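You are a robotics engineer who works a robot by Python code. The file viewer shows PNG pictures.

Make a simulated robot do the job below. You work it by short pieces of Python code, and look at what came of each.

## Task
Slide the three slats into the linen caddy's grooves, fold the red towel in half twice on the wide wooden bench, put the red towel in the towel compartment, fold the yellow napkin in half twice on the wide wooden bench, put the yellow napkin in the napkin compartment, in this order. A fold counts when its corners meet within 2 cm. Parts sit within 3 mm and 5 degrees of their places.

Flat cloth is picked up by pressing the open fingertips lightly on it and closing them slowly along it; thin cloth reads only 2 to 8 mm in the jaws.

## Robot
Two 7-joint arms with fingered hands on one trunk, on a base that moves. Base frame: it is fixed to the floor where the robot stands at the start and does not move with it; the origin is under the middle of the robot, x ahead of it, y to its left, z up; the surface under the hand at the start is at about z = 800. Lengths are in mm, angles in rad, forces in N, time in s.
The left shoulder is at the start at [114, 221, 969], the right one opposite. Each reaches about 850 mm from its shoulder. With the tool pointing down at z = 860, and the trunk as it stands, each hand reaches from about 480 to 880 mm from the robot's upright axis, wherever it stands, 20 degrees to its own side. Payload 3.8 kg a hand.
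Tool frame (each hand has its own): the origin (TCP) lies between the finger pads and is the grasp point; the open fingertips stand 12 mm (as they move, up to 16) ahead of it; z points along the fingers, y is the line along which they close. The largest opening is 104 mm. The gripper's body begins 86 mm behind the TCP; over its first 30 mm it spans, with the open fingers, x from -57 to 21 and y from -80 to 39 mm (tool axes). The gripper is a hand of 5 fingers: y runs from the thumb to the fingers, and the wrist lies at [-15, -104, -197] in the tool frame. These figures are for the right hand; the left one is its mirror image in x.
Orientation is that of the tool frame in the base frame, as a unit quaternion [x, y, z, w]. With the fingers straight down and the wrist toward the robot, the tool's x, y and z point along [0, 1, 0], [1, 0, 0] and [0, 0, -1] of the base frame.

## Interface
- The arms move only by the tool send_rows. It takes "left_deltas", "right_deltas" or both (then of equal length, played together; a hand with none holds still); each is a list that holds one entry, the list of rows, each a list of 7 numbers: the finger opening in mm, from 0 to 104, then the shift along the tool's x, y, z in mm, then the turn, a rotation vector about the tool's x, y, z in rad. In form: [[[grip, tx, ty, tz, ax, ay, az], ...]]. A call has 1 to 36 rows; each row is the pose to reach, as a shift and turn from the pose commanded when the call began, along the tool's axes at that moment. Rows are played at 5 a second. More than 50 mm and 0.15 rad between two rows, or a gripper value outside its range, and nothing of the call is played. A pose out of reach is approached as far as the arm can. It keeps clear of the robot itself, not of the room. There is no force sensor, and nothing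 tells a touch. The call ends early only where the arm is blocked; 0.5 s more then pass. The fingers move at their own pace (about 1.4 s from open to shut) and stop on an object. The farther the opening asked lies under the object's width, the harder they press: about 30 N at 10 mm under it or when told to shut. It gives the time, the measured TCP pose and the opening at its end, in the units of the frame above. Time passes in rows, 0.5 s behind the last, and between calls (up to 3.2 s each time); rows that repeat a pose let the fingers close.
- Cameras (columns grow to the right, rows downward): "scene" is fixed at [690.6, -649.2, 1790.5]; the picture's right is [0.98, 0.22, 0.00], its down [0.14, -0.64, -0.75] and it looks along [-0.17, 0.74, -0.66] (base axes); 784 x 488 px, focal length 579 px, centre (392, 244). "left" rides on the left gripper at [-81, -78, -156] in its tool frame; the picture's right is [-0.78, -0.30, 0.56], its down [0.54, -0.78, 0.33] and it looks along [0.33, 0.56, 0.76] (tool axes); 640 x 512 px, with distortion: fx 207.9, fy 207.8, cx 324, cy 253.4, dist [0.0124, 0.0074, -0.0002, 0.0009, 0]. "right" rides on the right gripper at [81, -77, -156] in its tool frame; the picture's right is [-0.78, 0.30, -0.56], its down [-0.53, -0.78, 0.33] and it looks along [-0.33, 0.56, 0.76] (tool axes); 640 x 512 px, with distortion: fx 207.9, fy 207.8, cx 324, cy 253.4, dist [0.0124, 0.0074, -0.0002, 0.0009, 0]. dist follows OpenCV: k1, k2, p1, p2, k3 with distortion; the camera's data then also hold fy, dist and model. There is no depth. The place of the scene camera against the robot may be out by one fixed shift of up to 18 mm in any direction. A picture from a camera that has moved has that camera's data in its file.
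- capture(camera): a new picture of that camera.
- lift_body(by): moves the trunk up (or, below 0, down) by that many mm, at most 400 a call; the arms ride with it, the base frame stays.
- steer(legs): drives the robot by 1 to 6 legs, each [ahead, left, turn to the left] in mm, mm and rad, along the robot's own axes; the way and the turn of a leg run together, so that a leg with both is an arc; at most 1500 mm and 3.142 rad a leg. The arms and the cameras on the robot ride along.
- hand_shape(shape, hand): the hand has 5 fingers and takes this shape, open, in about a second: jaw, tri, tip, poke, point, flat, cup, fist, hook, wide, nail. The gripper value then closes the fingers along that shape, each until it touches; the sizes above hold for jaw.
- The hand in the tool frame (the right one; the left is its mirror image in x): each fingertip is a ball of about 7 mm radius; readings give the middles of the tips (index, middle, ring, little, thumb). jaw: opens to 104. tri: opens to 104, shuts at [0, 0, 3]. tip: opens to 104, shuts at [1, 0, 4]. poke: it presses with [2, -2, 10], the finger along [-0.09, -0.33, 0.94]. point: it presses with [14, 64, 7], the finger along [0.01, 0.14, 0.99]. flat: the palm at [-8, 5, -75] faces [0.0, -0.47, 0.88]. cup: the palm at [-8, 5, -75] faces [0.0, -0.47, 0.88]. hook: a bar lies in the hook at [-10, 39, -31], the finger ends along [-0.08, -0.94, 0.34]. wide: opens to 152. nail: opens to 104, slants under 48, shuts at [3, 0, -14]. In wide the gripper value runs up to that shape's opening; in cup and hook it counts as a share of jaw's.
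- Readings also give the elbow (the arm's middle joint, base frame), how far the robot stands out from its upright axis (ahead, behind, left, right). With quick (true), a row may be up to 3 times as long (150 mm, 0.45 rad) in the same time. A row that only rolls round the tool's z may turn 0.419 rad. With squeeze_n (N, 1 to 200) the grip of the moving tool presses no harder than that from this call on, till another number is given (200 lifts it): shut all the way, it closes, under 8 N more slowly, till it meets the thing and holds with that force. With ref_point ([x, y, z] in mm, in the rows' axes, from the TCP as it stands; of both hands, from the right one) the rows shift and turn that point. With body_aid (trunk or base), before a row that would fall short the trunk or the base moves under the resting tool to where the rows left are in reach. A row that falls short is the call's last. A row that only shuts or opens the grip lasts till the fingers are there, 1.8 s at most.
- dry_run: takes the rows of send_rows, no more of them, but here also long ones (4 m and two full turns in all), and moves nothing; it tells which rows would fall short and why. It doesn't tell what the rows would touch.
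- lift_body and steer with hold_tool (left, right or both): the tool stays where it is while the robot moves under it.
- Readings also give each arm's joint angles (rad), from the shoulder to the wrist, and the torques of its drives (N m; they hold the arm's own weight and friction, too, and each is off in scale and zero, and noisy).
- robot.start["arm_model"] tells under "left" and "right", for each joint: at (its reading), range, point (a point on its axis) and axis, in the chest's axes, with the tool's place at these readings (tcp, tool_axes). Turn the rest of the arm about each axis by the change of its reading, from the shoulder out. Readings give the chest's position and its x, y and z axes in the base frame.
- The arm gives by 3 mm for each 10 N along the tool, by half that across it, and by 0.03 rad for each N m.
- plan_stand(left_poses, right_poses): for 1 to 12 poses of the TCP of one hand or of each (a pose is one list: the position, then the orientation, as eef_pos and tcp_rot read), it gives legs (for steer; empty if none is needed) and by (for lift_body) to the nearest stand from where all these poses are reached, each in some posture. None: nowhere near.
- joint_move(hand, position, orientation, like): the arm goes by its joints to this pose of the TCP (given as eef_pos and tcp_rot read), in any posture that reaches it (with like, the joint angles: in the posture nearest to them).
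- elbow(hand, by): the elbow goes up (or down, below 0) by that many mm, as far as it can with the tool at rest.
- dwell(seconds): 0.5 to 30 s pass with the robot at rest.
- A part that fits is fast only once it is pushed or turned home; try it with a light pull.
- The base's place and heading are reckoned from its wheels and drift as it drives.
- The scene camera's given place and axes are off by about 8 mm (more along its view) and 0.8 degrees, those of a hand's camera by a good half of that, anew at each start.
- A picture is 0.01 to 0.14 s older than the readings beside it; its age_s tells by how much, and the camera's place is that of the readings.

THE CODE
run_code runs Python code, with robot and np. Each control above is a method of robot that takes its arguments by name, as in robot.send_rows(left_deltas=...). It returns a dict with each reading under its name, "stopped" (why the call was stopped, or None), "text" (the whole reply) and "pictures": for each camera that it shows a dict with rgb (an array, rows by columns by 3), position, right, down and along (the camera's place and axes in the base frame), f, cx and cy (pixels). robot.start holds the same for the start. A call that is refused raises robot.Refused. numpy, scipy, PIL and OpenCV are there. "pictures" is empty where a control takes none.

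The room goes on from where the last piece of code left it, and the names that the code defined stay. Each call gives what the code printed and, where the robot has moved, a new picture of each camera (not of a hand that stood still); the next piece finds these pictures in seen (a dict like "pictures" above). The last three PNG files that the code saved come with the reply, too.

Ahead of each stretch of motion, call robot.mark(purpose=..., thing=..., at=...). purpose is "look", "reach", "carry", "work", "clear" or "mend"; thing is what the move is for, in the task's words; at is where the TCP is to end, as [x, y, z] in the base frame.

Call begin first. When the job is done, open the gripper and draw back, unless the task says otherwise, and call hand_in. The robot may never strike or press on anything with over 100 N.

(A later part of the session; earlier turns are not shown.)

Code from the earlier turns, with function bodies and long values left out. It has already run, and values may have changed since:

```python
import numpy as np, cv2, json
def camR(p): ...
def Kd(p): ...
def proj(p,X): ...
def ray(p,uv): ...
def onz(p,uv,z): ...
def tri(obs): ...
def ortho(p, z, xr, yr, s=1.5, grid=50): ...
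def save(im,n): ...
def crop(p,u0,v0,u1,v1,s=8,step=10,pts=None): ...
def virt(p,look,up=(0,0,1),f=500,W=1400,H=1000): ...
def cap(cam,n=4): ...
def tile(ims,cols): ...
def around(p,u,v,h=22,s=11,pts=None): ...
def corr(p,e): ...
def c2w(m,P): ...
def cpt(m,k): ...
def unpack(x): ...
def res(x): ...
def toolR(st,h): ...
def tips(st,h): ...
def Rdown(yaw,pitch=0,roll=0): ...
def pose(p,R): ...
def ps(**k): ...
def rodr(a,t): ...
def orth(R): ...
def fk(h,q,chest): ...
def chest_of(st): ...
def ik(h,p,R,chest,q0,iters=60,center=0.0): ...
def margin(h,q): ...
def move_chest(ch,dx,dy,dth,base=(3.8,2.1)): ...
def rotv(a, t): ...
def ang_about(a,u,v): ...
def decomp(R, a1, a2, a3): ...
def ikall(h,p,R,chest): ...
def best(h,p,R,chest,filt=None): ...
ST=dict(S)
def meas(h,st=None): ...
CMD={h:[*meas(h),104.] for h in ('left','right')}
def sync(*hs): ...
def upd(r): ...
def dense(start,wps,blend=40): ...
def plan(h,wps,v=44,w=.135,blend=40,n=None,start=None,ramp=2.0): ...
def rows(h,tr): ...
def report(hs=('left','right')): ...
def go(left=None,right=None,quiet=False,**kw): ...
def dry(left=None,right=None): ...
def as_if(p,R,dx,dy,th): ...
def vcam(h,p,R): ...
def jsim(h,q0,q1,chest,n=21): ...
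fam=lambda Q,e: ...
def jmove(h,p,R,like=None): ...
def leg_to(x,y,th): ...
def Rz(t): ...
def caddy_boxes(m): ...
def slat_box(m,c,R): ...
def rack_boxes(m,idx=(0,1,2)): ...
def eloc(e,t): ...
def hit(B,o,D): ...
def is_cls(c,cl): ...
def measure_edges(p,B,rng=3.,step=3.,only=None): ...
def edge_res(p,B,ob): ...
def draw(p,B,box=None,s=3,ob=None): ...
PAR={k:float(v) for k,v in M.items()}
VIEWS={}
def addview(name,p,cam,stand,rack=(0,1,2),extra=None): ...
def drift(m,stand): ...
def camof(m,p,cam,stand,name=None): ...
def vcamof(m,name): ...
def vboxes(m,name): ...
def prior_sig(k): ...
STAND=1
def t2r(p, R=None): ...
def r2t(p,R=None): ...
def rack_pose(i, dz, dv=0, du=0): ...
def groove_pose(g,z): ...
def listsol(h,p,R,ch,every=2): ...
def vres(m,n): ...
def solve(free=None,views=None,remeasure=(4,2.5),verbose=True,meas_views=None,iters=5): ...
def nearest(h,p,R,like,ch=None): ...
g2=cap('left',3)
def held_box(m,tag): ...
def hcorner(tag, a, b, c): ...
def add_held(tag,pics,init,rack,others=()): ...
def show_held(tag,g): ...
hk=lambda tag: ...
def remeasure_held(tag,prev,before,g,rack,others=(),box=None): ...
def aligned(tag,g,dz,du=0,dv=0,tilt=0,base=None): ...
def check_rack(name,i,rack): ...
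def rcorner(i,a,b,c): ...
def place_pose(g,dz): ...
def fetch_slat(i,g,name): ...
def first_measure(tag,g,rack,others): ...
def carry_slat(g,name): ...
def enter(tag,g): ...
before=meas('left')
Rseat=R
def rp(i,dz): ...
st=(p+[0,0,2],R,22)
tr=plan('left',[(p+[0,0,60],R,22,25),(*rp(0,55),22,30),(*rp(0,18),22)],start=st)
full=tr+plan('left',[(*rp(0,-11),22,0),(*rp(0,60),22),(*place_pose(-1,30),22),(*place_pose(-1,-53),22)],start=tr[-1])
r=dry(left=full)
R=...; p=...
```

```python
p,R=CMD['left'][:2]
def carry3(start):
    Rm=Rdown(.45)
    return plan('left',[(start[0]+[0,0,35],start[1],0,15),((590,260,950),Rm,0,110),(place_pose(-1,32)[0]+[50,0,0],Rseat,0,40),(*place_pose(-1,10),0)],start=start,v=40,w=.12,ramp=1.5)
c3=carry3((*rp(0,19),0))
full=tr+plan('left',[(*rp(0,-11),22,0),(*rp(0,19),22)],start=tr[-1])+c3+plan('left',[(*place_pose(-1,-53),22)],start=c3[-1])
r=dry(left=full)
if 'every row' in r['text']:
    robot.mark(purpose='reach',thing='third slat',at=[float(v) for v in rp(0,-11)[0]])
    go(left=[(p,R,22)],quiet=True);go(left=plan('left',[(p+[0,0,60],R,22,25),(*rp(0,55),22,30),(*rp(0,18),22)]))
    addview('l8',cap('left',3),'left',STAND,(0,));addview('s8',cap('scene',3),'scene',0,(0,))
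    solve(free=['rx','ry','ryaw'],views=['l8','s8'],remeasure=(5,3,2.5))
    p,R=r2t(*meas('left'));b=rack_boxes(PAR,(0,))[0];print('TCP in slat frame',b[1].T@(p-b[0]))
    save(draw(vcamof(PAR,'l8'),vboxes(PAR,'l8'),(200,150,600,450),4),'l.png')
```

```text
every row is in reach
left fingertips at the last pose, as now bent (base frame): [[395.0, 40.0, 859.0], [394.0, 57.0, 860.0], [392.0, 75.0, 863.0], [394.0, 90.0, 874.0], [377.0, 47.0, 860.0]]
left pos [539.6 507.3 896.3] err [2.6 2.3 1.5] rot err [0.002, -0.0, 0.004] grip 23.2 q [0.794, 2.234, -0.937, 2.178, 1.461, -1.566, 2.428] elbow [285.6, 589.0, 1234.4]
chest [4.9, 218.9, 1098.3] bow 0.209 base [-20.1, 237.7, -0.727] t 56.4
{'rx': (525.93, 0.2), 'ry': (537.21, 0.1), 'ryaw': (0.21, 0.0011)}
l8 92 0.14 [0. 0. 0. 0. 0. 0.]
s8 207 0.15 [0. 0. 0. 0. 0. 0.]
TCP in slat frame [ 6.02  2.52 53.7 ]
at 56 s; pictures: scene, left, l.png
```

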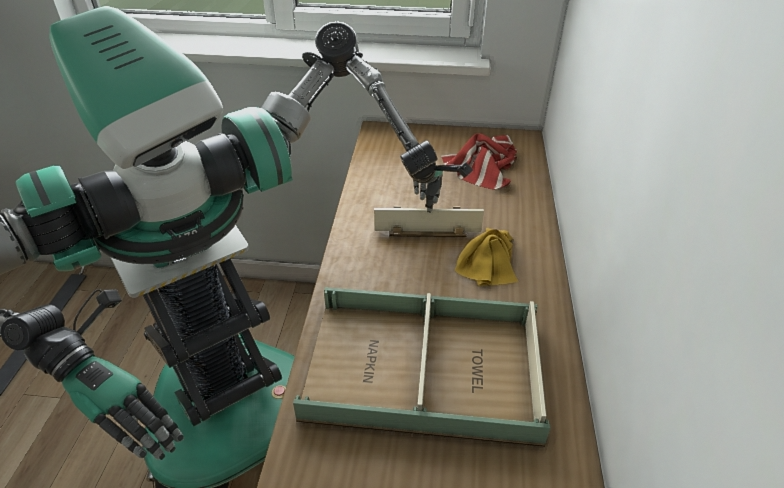

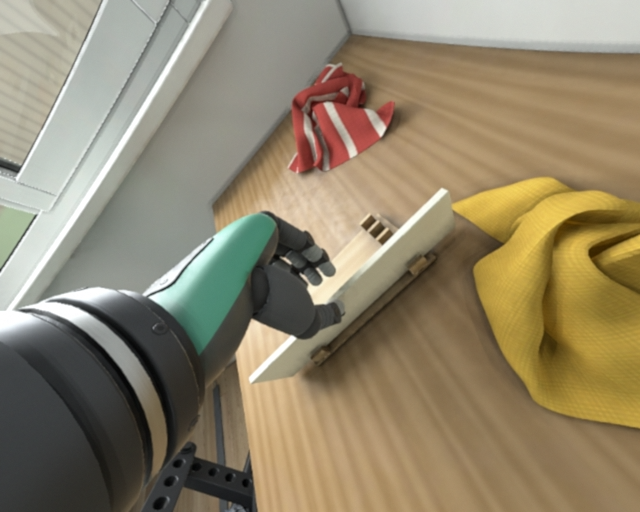

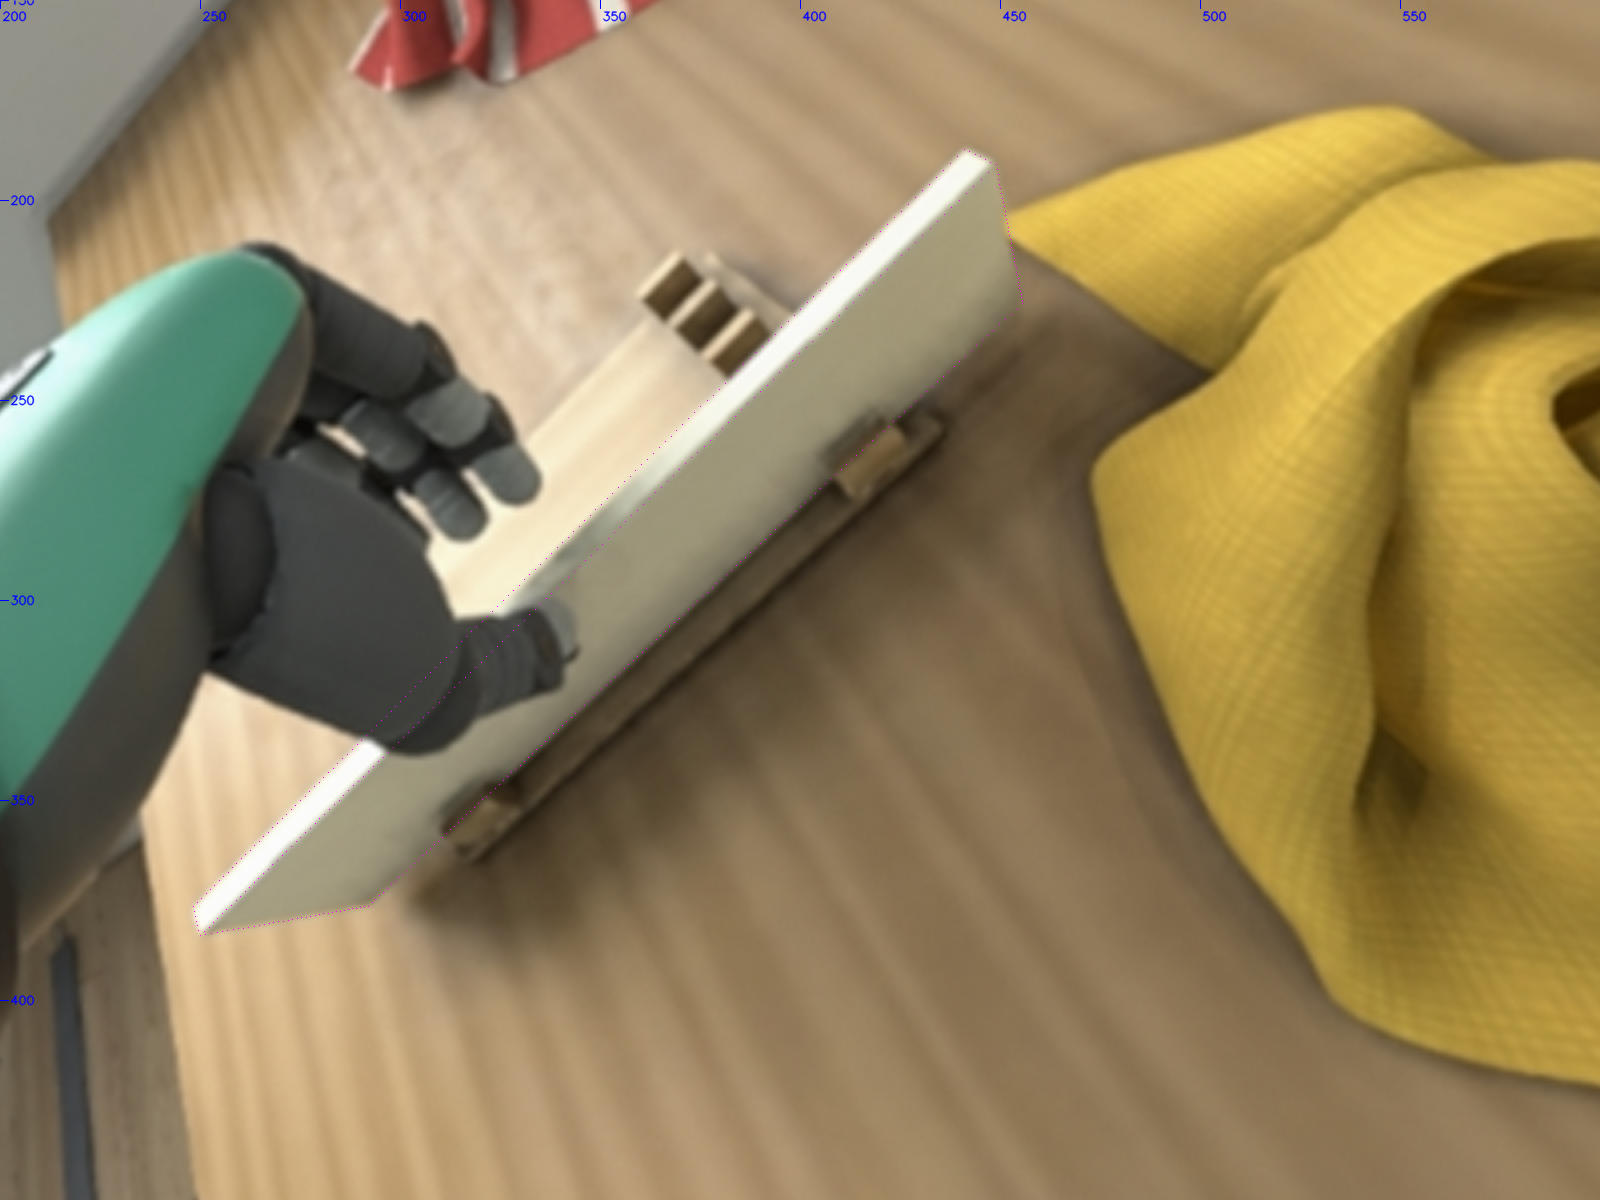

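```python
p,R=rp(0,-11);p=p+[-1.5,-1,-.5]
go(left=plan('left',[(p+[0,0,20],R,22,5),(p,R,22)],v=12,ramp=1.5),quiet=True);go(left=[(p,R,0)]);T=np.array(ST['left_fingertips']);print(T)
lift=plan('left',[(p+[0,0,30],R,0)],v=12,ramp=1);c3=carry3(lift[-1])
r=dry(left=lift+c3+plan('left',[(*place_pose(-1,-53),0)],start=c3[-1]))
if 'every row' in r['text'] and T[0,1]-T[4,1]>15.5:
    robot.mark(purpose='carry',thing='third slat',at=[float(v) for v in place_pose(-1,-50.7)[0]])
    go(left=lift+c3);print(ST['left_fingertips']);first_measure('j',-1,(),('e','i'))
```

```text
left pos [534.5 503.2 865.3] err [0.8 0.4 0. ] rot err [0.004, -0.002, 0.002] grip 1.3 q [0.761, 2.189, -0.979, 2.19, 1.41, -1.525, 2.496] elbow [298.1, 586.7, 1226.3]
chest [4.9, 219.0, 1098.3] bow 0.209 base [-20.1, 237.7, -0.727] t 59.5
[[ -6.5   8.1   5.2]
 [ 12.4   4.9   3.4]
 [ 27.9   0.9   0.1]
 [ 43.1   2.7 -11.7]
 [ -1.4  -9.7   1.4]]
every row is in reach
left fingertips at the last pose, as now bent (base frame): [[394.0, 40.0, 859.0], [393.0, 59.0, 861.0], [391.0, 75.0, 863.0], [394.0, 90.0, 874.0], [376.0, 47.0, 861.0]]
left pos [387.   46.5 926.2] err [ 0.8 -0.7 -0.6] rot err [-0.002, 0.004, 0.004] grip 1.2 q [-0.67, 2.473, 1.04, 2.363, 1.316, -1.536, 2.241] elbow [435.3, 345.4, 1236.0]
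chest [4.4, 217.6, 1099.6] bow 0.208 base [-20.1, 237.7, -0.727] t 64.9
[[-5.1, 8.0, 5.4], [10.2, 4.8, 3.0], [26.7, 1.1, -0.1], [43.1, 2.7, -11.7], [-1.4, -9.7, 1.4]]
{'h_j0': (-218.22, 0.2), 'h_j1': (-4.27, 0.3), 'h_j2': (100.67, 0.3), 'h_j3': (-0.0148, 0.0034), 'h_j4': (0.0062, 0.0024), 'h_j5': (0.0231, 0.0021)}
sj 322 0.16 [0. 0. 0. 0. 0. 0.]
lj 270 0.13 [ 0.9  0.6  0.1 -0.7  1.8  1.4]
left end bottom rel. groove mouth (u,v,z) [-3.54 -4.83  6.67]
right end bottom rel. groove mouth (u,v,z) [ 2.87 -4.73 10.76]
rot [-0.0148, 0.0062, 0.0231]
at 65 s; pictures: scene, left, l.png, s.png
```

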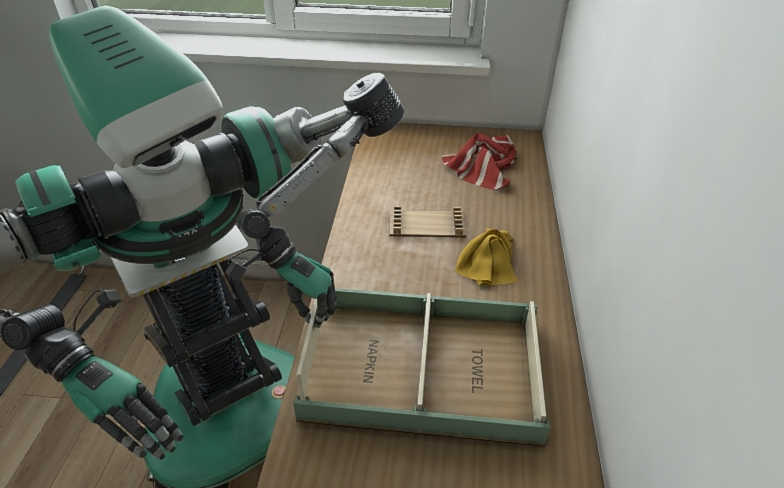

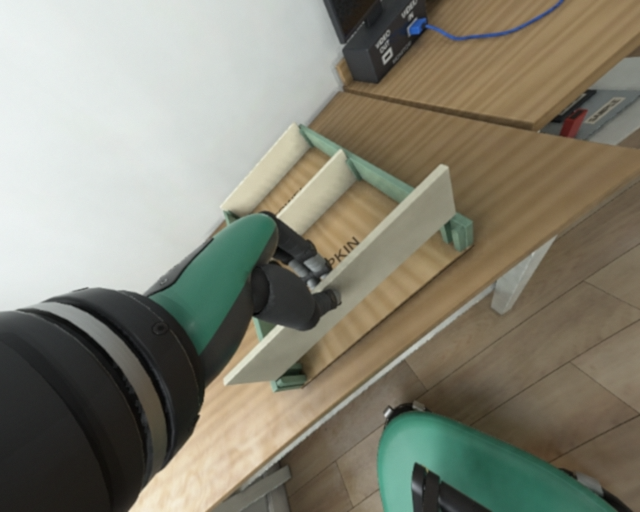

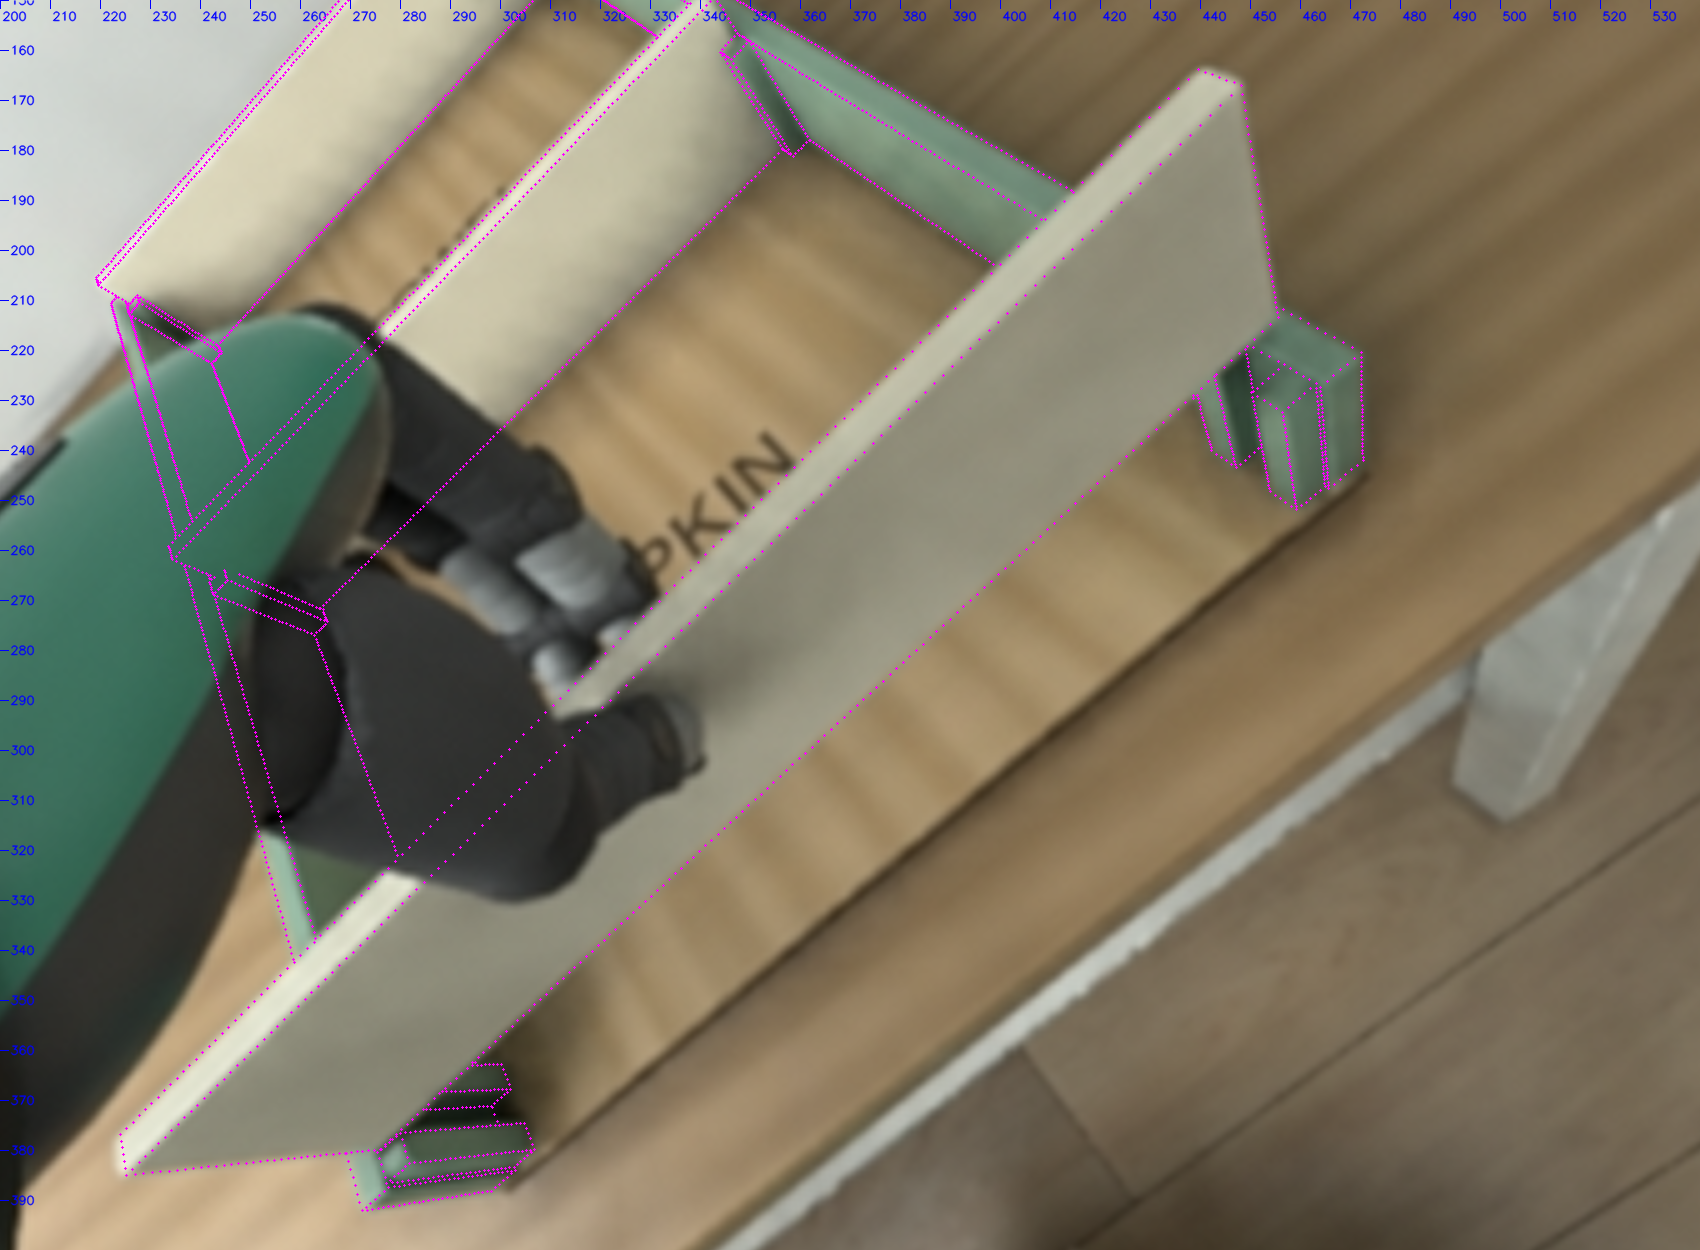

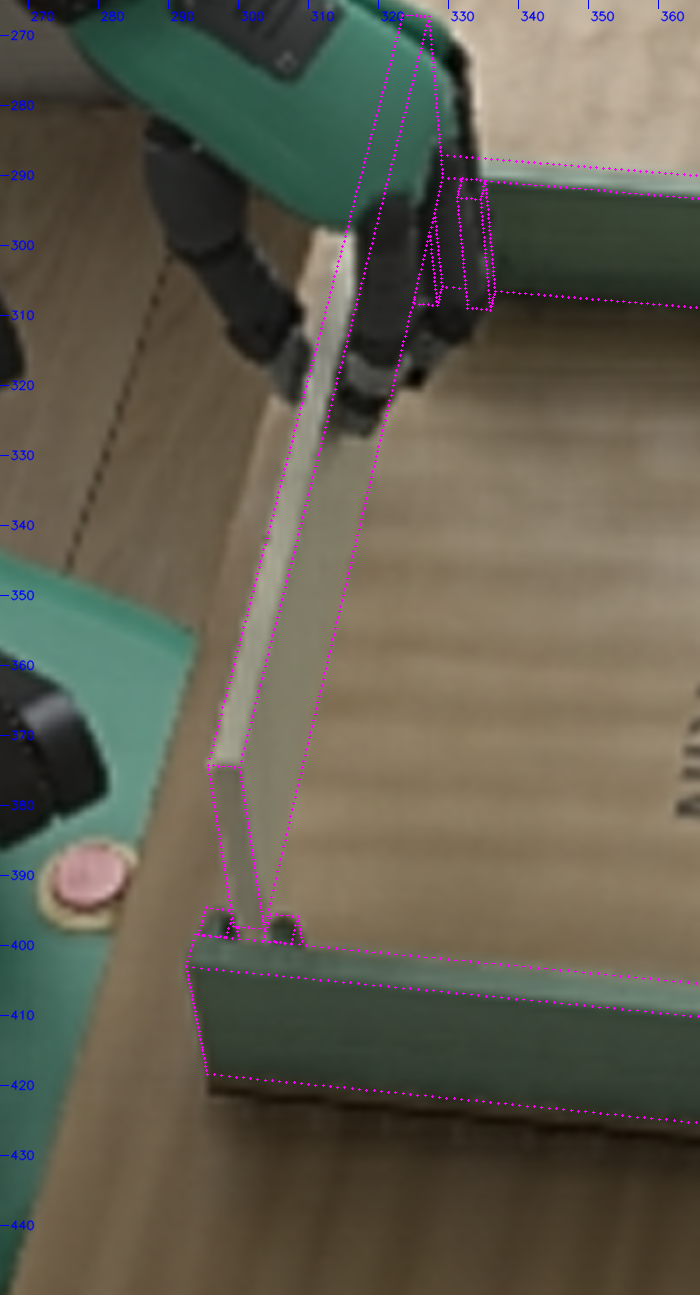

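```python
before=meas('left')
go(left=plan('left',[(*aligned('j',-1,6,0,2,.025),0)],v=3.5,w=.025,ramp=1))
remeasure_held('k','j',before,-1,(),('e','i'))
if abs(PAR['h_k0']+PAR['g'])<2.5 and abs(PAR['h_k5'])<.02:
    before=meas('left');enter('k',-1)
    remeasure_held('m','k',before,-1,(),('e','i'))
```

```text
left pos [386.1  50.4 923.5] err [ 0.5 -1.2 -0.5] rot err [-0.004, 0.004, 0.004] grip 1.6 q [-0.738, 2.447, 1.101, 2.361, 1.297, -1.595, 2.189] elbow [445.0, 348.7, 1221.4]
chest [4.3, 217.7, 1099.3] bow 0.208 base [-20.1, 237.7, -0.727] t 65.8
predicted
left end bottom rel. groove mouth (u,v,z) [-0.38  1.41  9.31]
right end bottom rel. groove mouth (u,v,z) [-0.41  1.49  2.81]
rot [0.0234, 0.0, -0.0001]
{'h_k0': (-219.75, 0.2), 'h_k1': (0.26, 0.3), 'h_k2': (98.91, 0.3), 'h_k3': (-0.009, 0.0033), 'h_k4': (-0.0069, 0.0025), 'h_k5': (-0.066, 0.0021)}
sk 317 0.16 [0. 0. 0. 0. 0. 0.]
lk 274 0.1 [ 0.2  0.6 -0.2 -0.7  0.1  2.1]
left end bottom rel. groove mouth (u,v,z) [ 7.72 -0.36  5.74]
right end bottom rel. groove mouth (u,v,z) [-10.58   0.26   8.16]
rot [-0.009, -0.0069, -0.066]
at 66 s; pictures: scene, left, l.png, s.png
```

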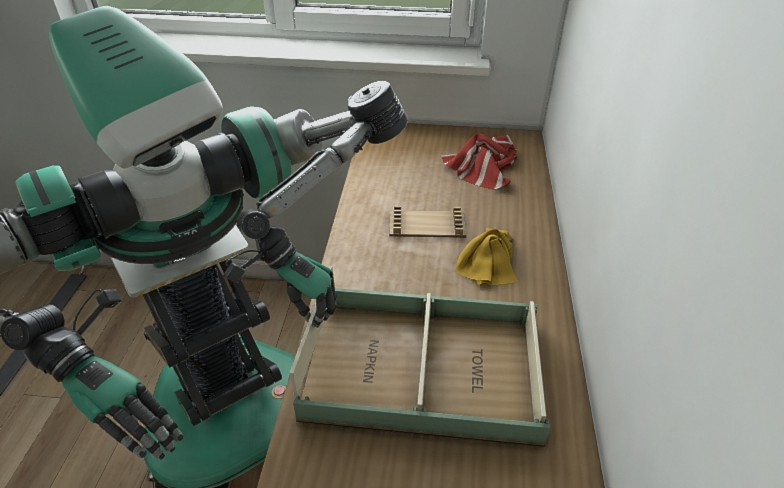

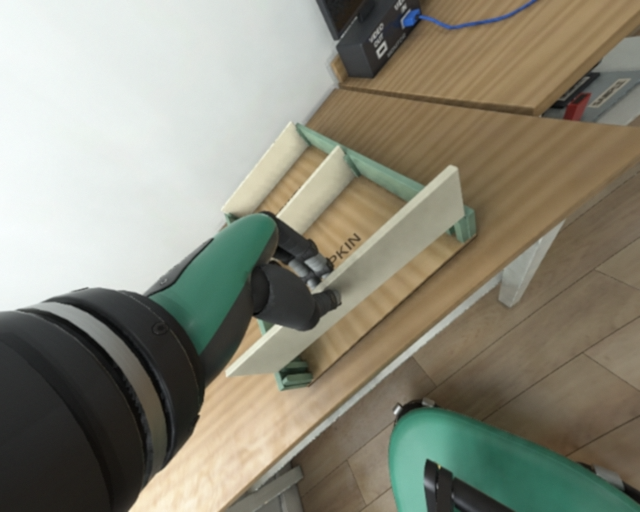

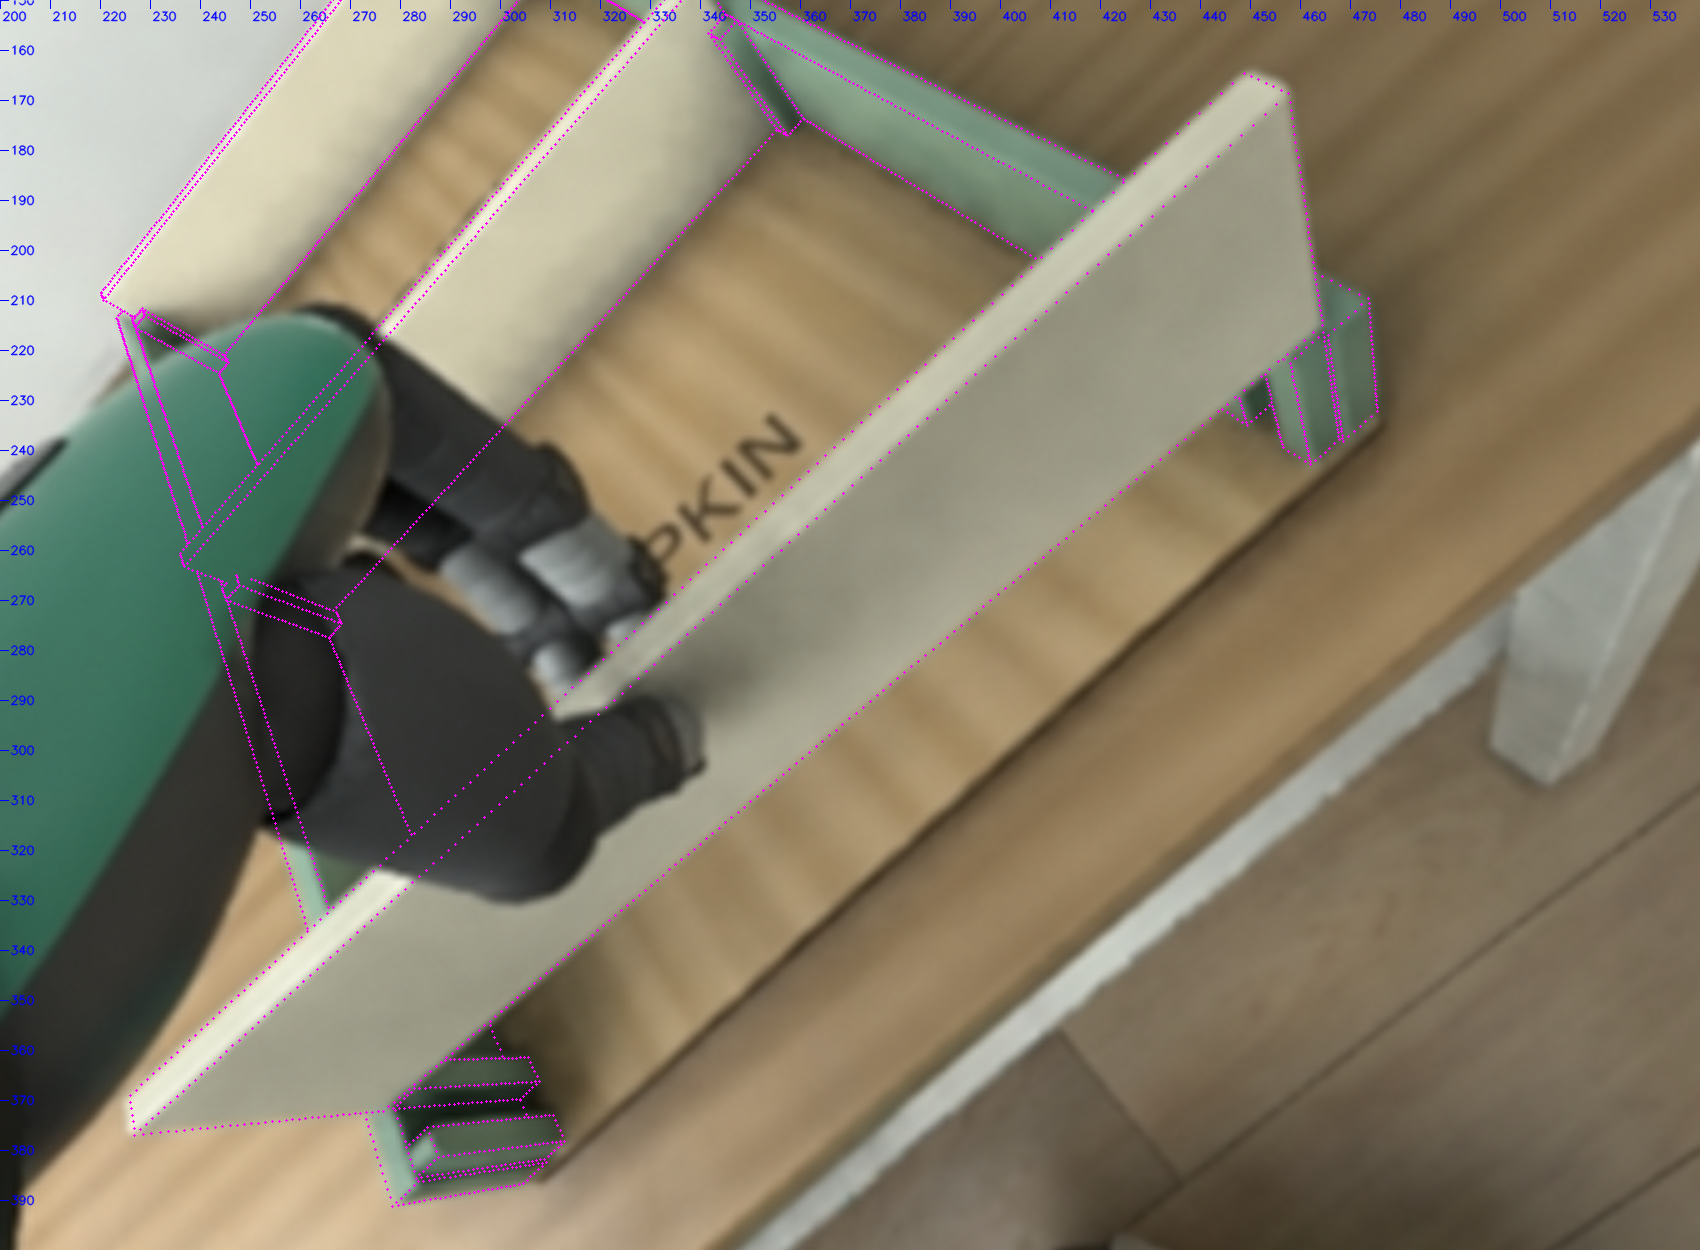

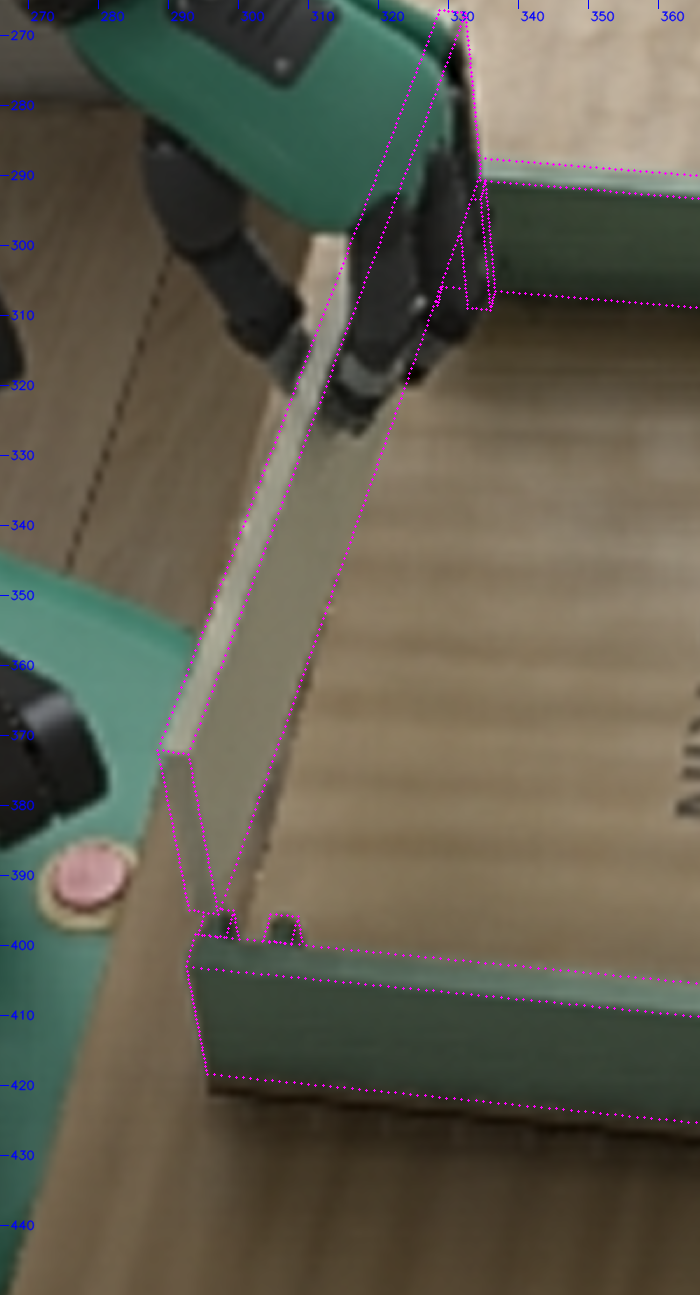

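```python
print(ST['left_fingertips'])
before=meas('left')
go(left=plan('left',[(*aligned('k',-1,6,0,2,.025),0)],v=3.5,w=.025,ramp=1));print(ST['left_fingertips'])
remeasure_held('m','k',before,-1,(),('e','i'))
if abs(PAR['h_m0']+PAR['g'])<2.5 and abs(PAR['h_m5'])<.012:
    before=meas('left');enter('m',-1)
    remeasure_held('n','m',before,-1,(),('e','i'))
```

```text
[[-6.8, 6.9, 4.1], [10.2, 4.8, 3.0], [28.1, 1.7, 0.4], [43.1, 2.7, -11.7], [-1.4, -9.7, 1.4]]
left pos [388.6  51.  923. ] err [ 1.2 -0.9 -0. ] rot err [0.002, 0.0, 0.003] grip 1.6 q [-0.747, 2.494, 1.103, 2.313, 1.354, -1.635, 2.215] elbow [441.0, 334.3, 1223.9]
chest [4.6, 217.4, 1099.2] bow 0.208 base [-20.1, 237.7, -0.727] t 67.1
[[-5.8, 7.1, 3.7], [10.2, 4.8, 3.0], [28.3, 1.0, -0.4], [43.1, 2.7, -11.7], [-1.4, -9.7, 1.4]]
predicted
left end bottom rel. groove mouth (u,v,z) [ 1.12  2.41 10.74]
right end bottom rel. groove mouth (u,v,z) [0.7  2.54 2.32]
rot [0.0304, -0.0044, -0.0016]
{'h_m0': (-217.62, 0.2), 'h_m1': (1.18, 0.3), 'h_m2': (97.26, 0.3), 'h_m3': (0.0359, 0.0034), 'h_m4': (-0.0078, 0.0024), 'h_m5': (0.0094, 0.0021)}
sm 325 0.16 [0. 0. 0. 0. 0. 0.]
lm 283 0.11 [-0.4 -0.1 -0.1  0.5 -1.5  1.1]
left end bottom rel. groove mouth (u,v,z) [-0.59  2.31 10.28]
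right end bottom rel. groove mouth (u,v,z) [2.06 2.51 0.35]
rot [0.0359, -0.0078, 0.0094]
left pos [387.3  51.1 903.4] err [ 0.1 -0.5 -0.4] rot err [0.001, 0.002, 0.0] grip 1.7 q [-0.775, 2.48, 1.065, 2.34, 1.281, -1.587, 2.26] elbow [443.9, 334.8, 1212.5]
chest [4.5, 217.4, 1099.2] bow 0.208 base [-20.1, 237.7, -0.727] t 69.2
[[-5.8, 7.1, 3.7], [10.2, 4.8, 3.0], [28.3, 1.0, -0.4], [43.1, 2.7, -11.7], [-0.1, -11.3, 1.8]]
predicted
left end bottom rel. groove mouth (u,v,z) [ -0.78   0.5  -14.47]
right end bottom rel. groove mouth (u,v,z) [ -1.48   0.5  -14.21]
rot [-0.001, 0.0024, -0.0025]
{'h_n0': (-218.44, 0.2), 'h_n1': (-0.49, 0.3), 'h_n2': (78.22, 0.4), 'h_n3': (0.0045, 0.0039), 'h_n4': (-0.0079, 0.0025), 'h_n5': (0.0045, 0.0023)}
sn 327 0.16 [0. 0. 0. 0. 0. 0.]
ln 286 0.11 [ 0.7 -0.1  0.3 -0.   1.5  1. ]
left end bottom rel. groove mouth (u,v,z) [ -0.71  -0.34 -13.13]
right end bottom rel. groove mouth (u,v,z) [  0.55  -0.33 -14.36]
rot [0.0045, -0.0079, 0.0045]
at 69 s; pictures: scene, left, l.png, s.png
```

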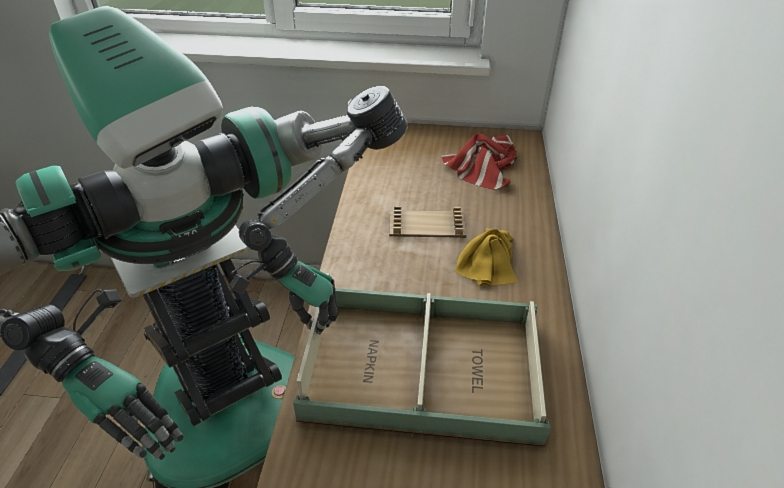

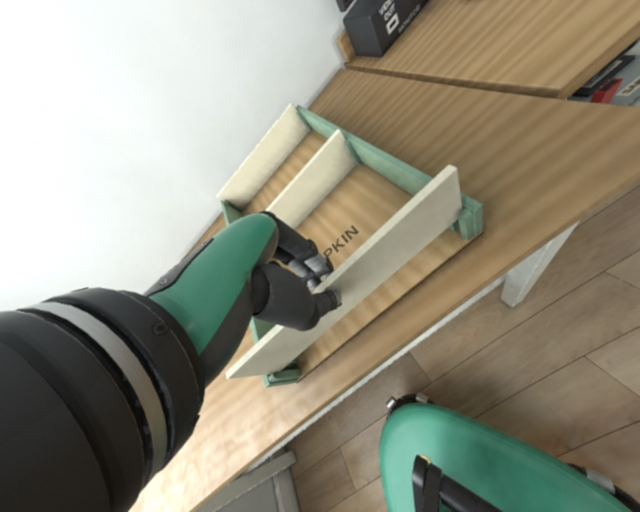

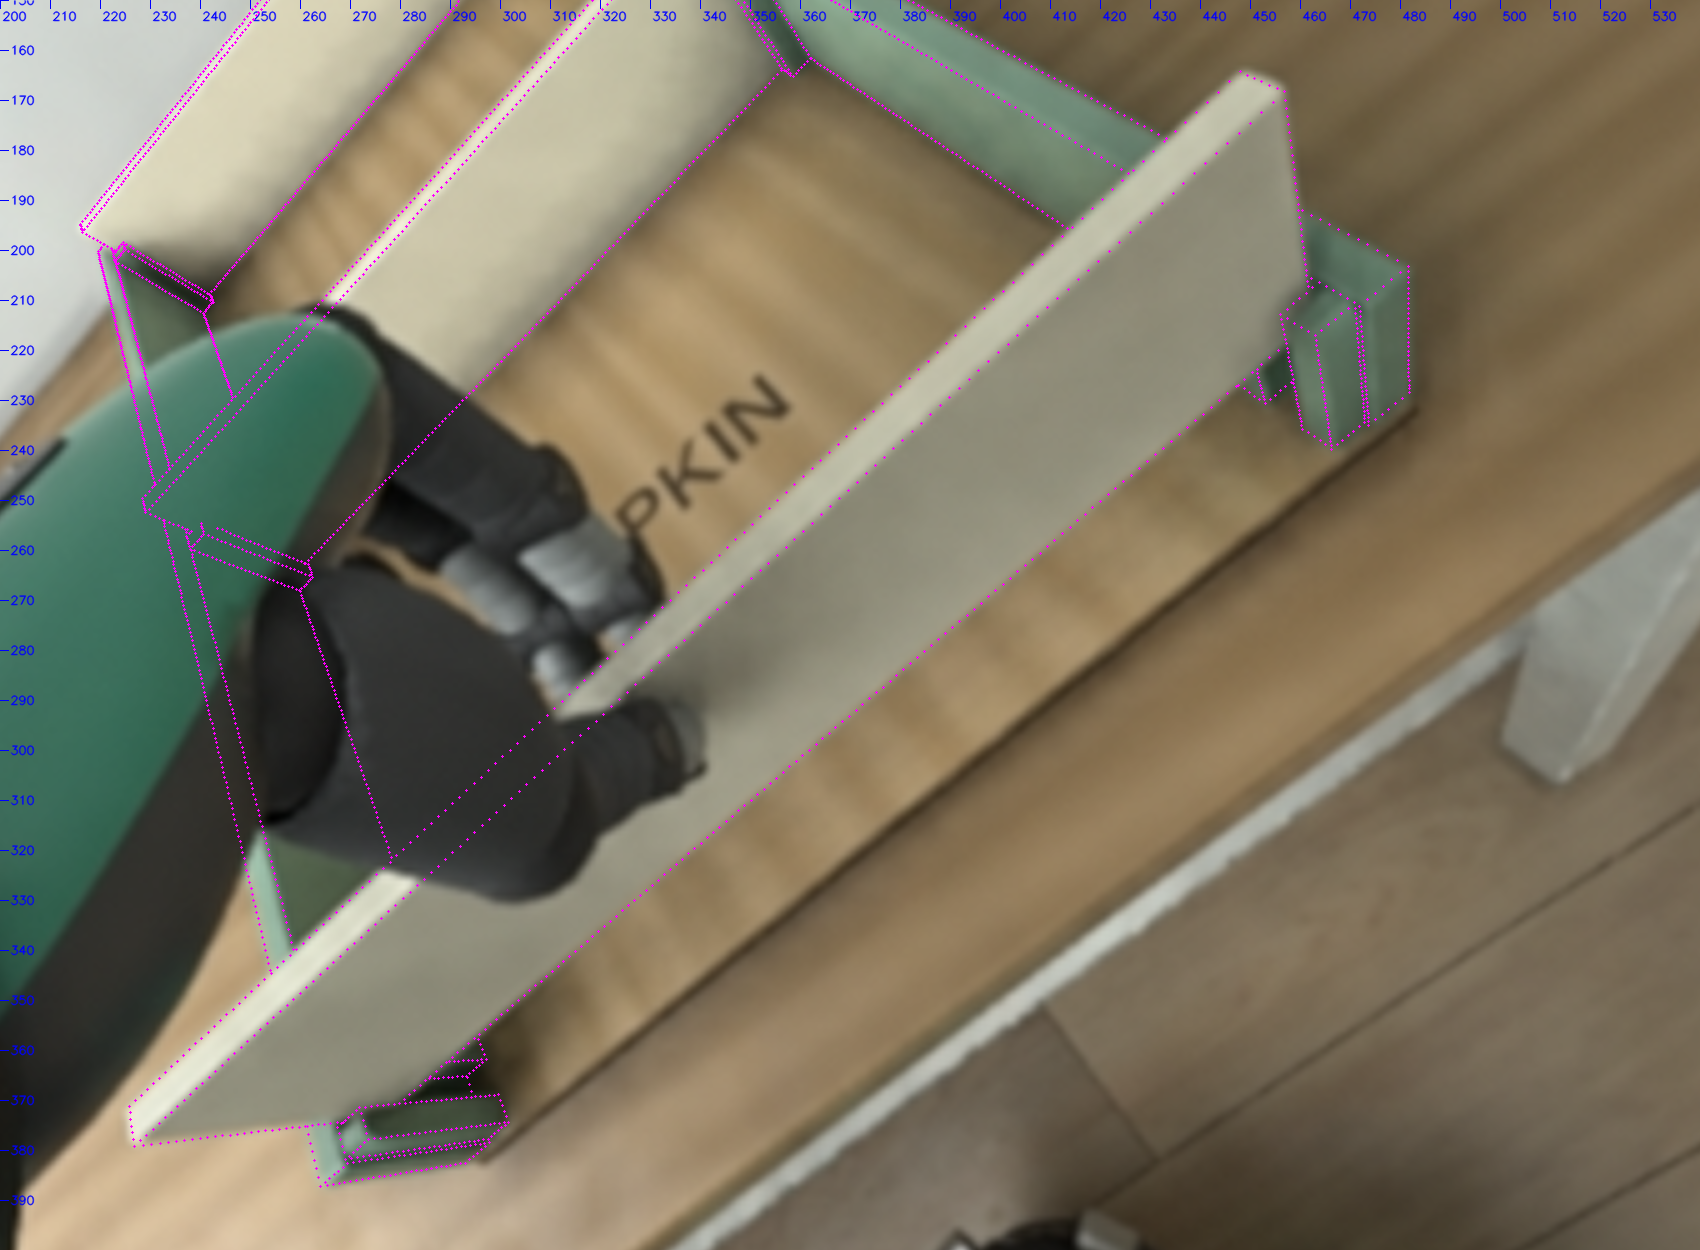

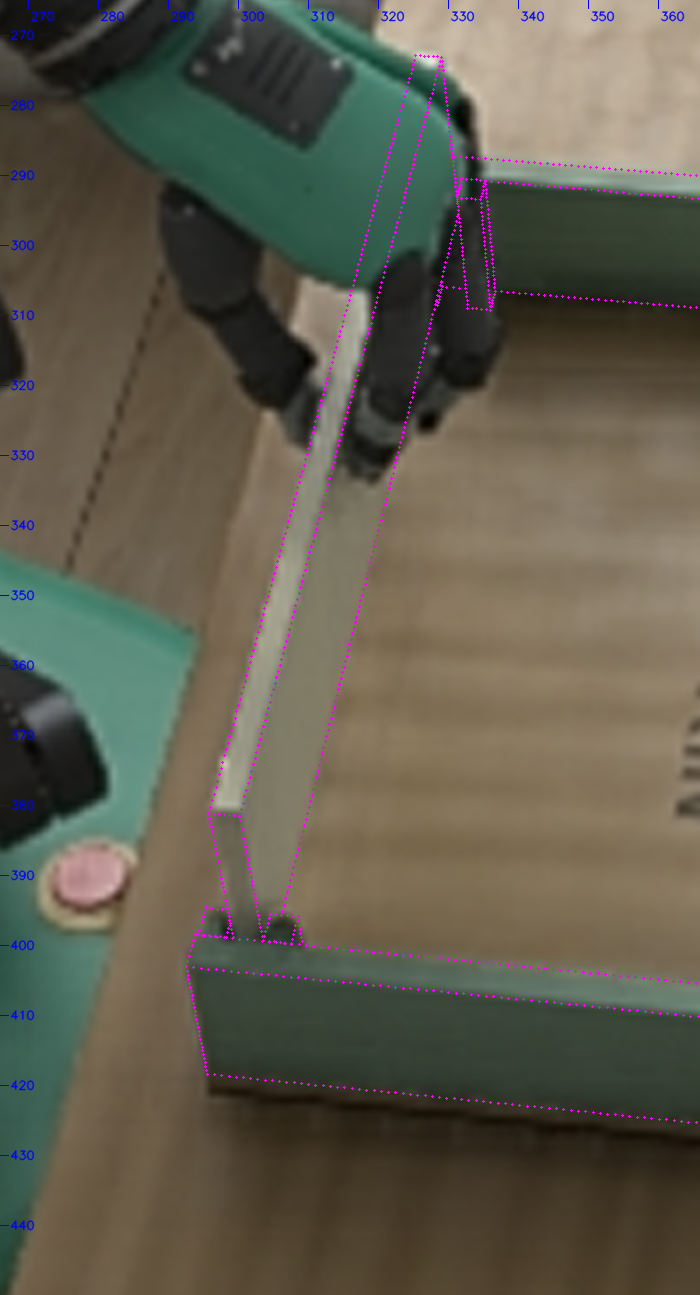

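```python
before=meas('left')
robot.mark(purpose='work',thing='third slat',at=[float(v) for v in aligned('n',-1,-51)[0]])
go(left=plan('left',[(*aligned('n',-1,-54.5),0)],v=7,w=.012,ramp=1.5))
remeasure_held('o','n',before,-1,(),('e','i'))
SC=camof(PAR,cap('scene',6),'scene',0)
Tw=[vcamof(PAR,n) for n in ('l4','l6','l8')]+[camof(PAR,g2,'left',1)]
save(tile([crop(SC,430,120,530,200,9,10),crop(Tw[0],315,40,480,190,5,20),crop(Tw[3],300,5,475,175,5,20),crop(Tw[1],305,30,455,175,5,20)],2),'t.png')
```

```text
left pos [386.7  52.5 866.2] err [-0.9  0.2  3.2] rot err [-0.006, -0.003, 0.005] grip 1.4 q [-0.871, 2.498, 1.0, 2.34, 1.154, -1.55, 2.335] elbow [451.8, 322.5, 1199.9]
chest [2.6, 218.7, 1102.0] bow 0.203 base [-20.1, 237.8, -0.727] t 71.2
predicted
left end bottom rel. groove mouth (u,v,z) [ -1.32   0.4  -52.03]
right end bottom rel. groove mouth (u,v,z) [ -0.11   0.41 -49.85]
rot [-0.0078, -0.0045, 0.0044]
{'h_o0': (-218.3, 0.3), 'h_o1': (0.1202, 2.0), 'h_o2': (41.7, 0.6), 'h_o3': (0.0073, 0.0077), 'h_o4': (-0.02, 0.0029), 'h_o5': (0.0015, 0.0036)}
so 319 0.16 [0. 0. 0. 0. 0. 0.]
lo 288 0.11 [ 0.3  0.5 -0.  -1.7 -0.6  0.9]
left end bottom rel. groove mouth (u,v,z) [  0.26   0.37 -49.24]
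right end bottom rel. groove mouth (u,v,z) [  0.69   0.37 -51.27]
rot [0.0073, -0.02, 0.0015]
at 71 s; pictures: scene, left, l.png, s.png, t.png
```

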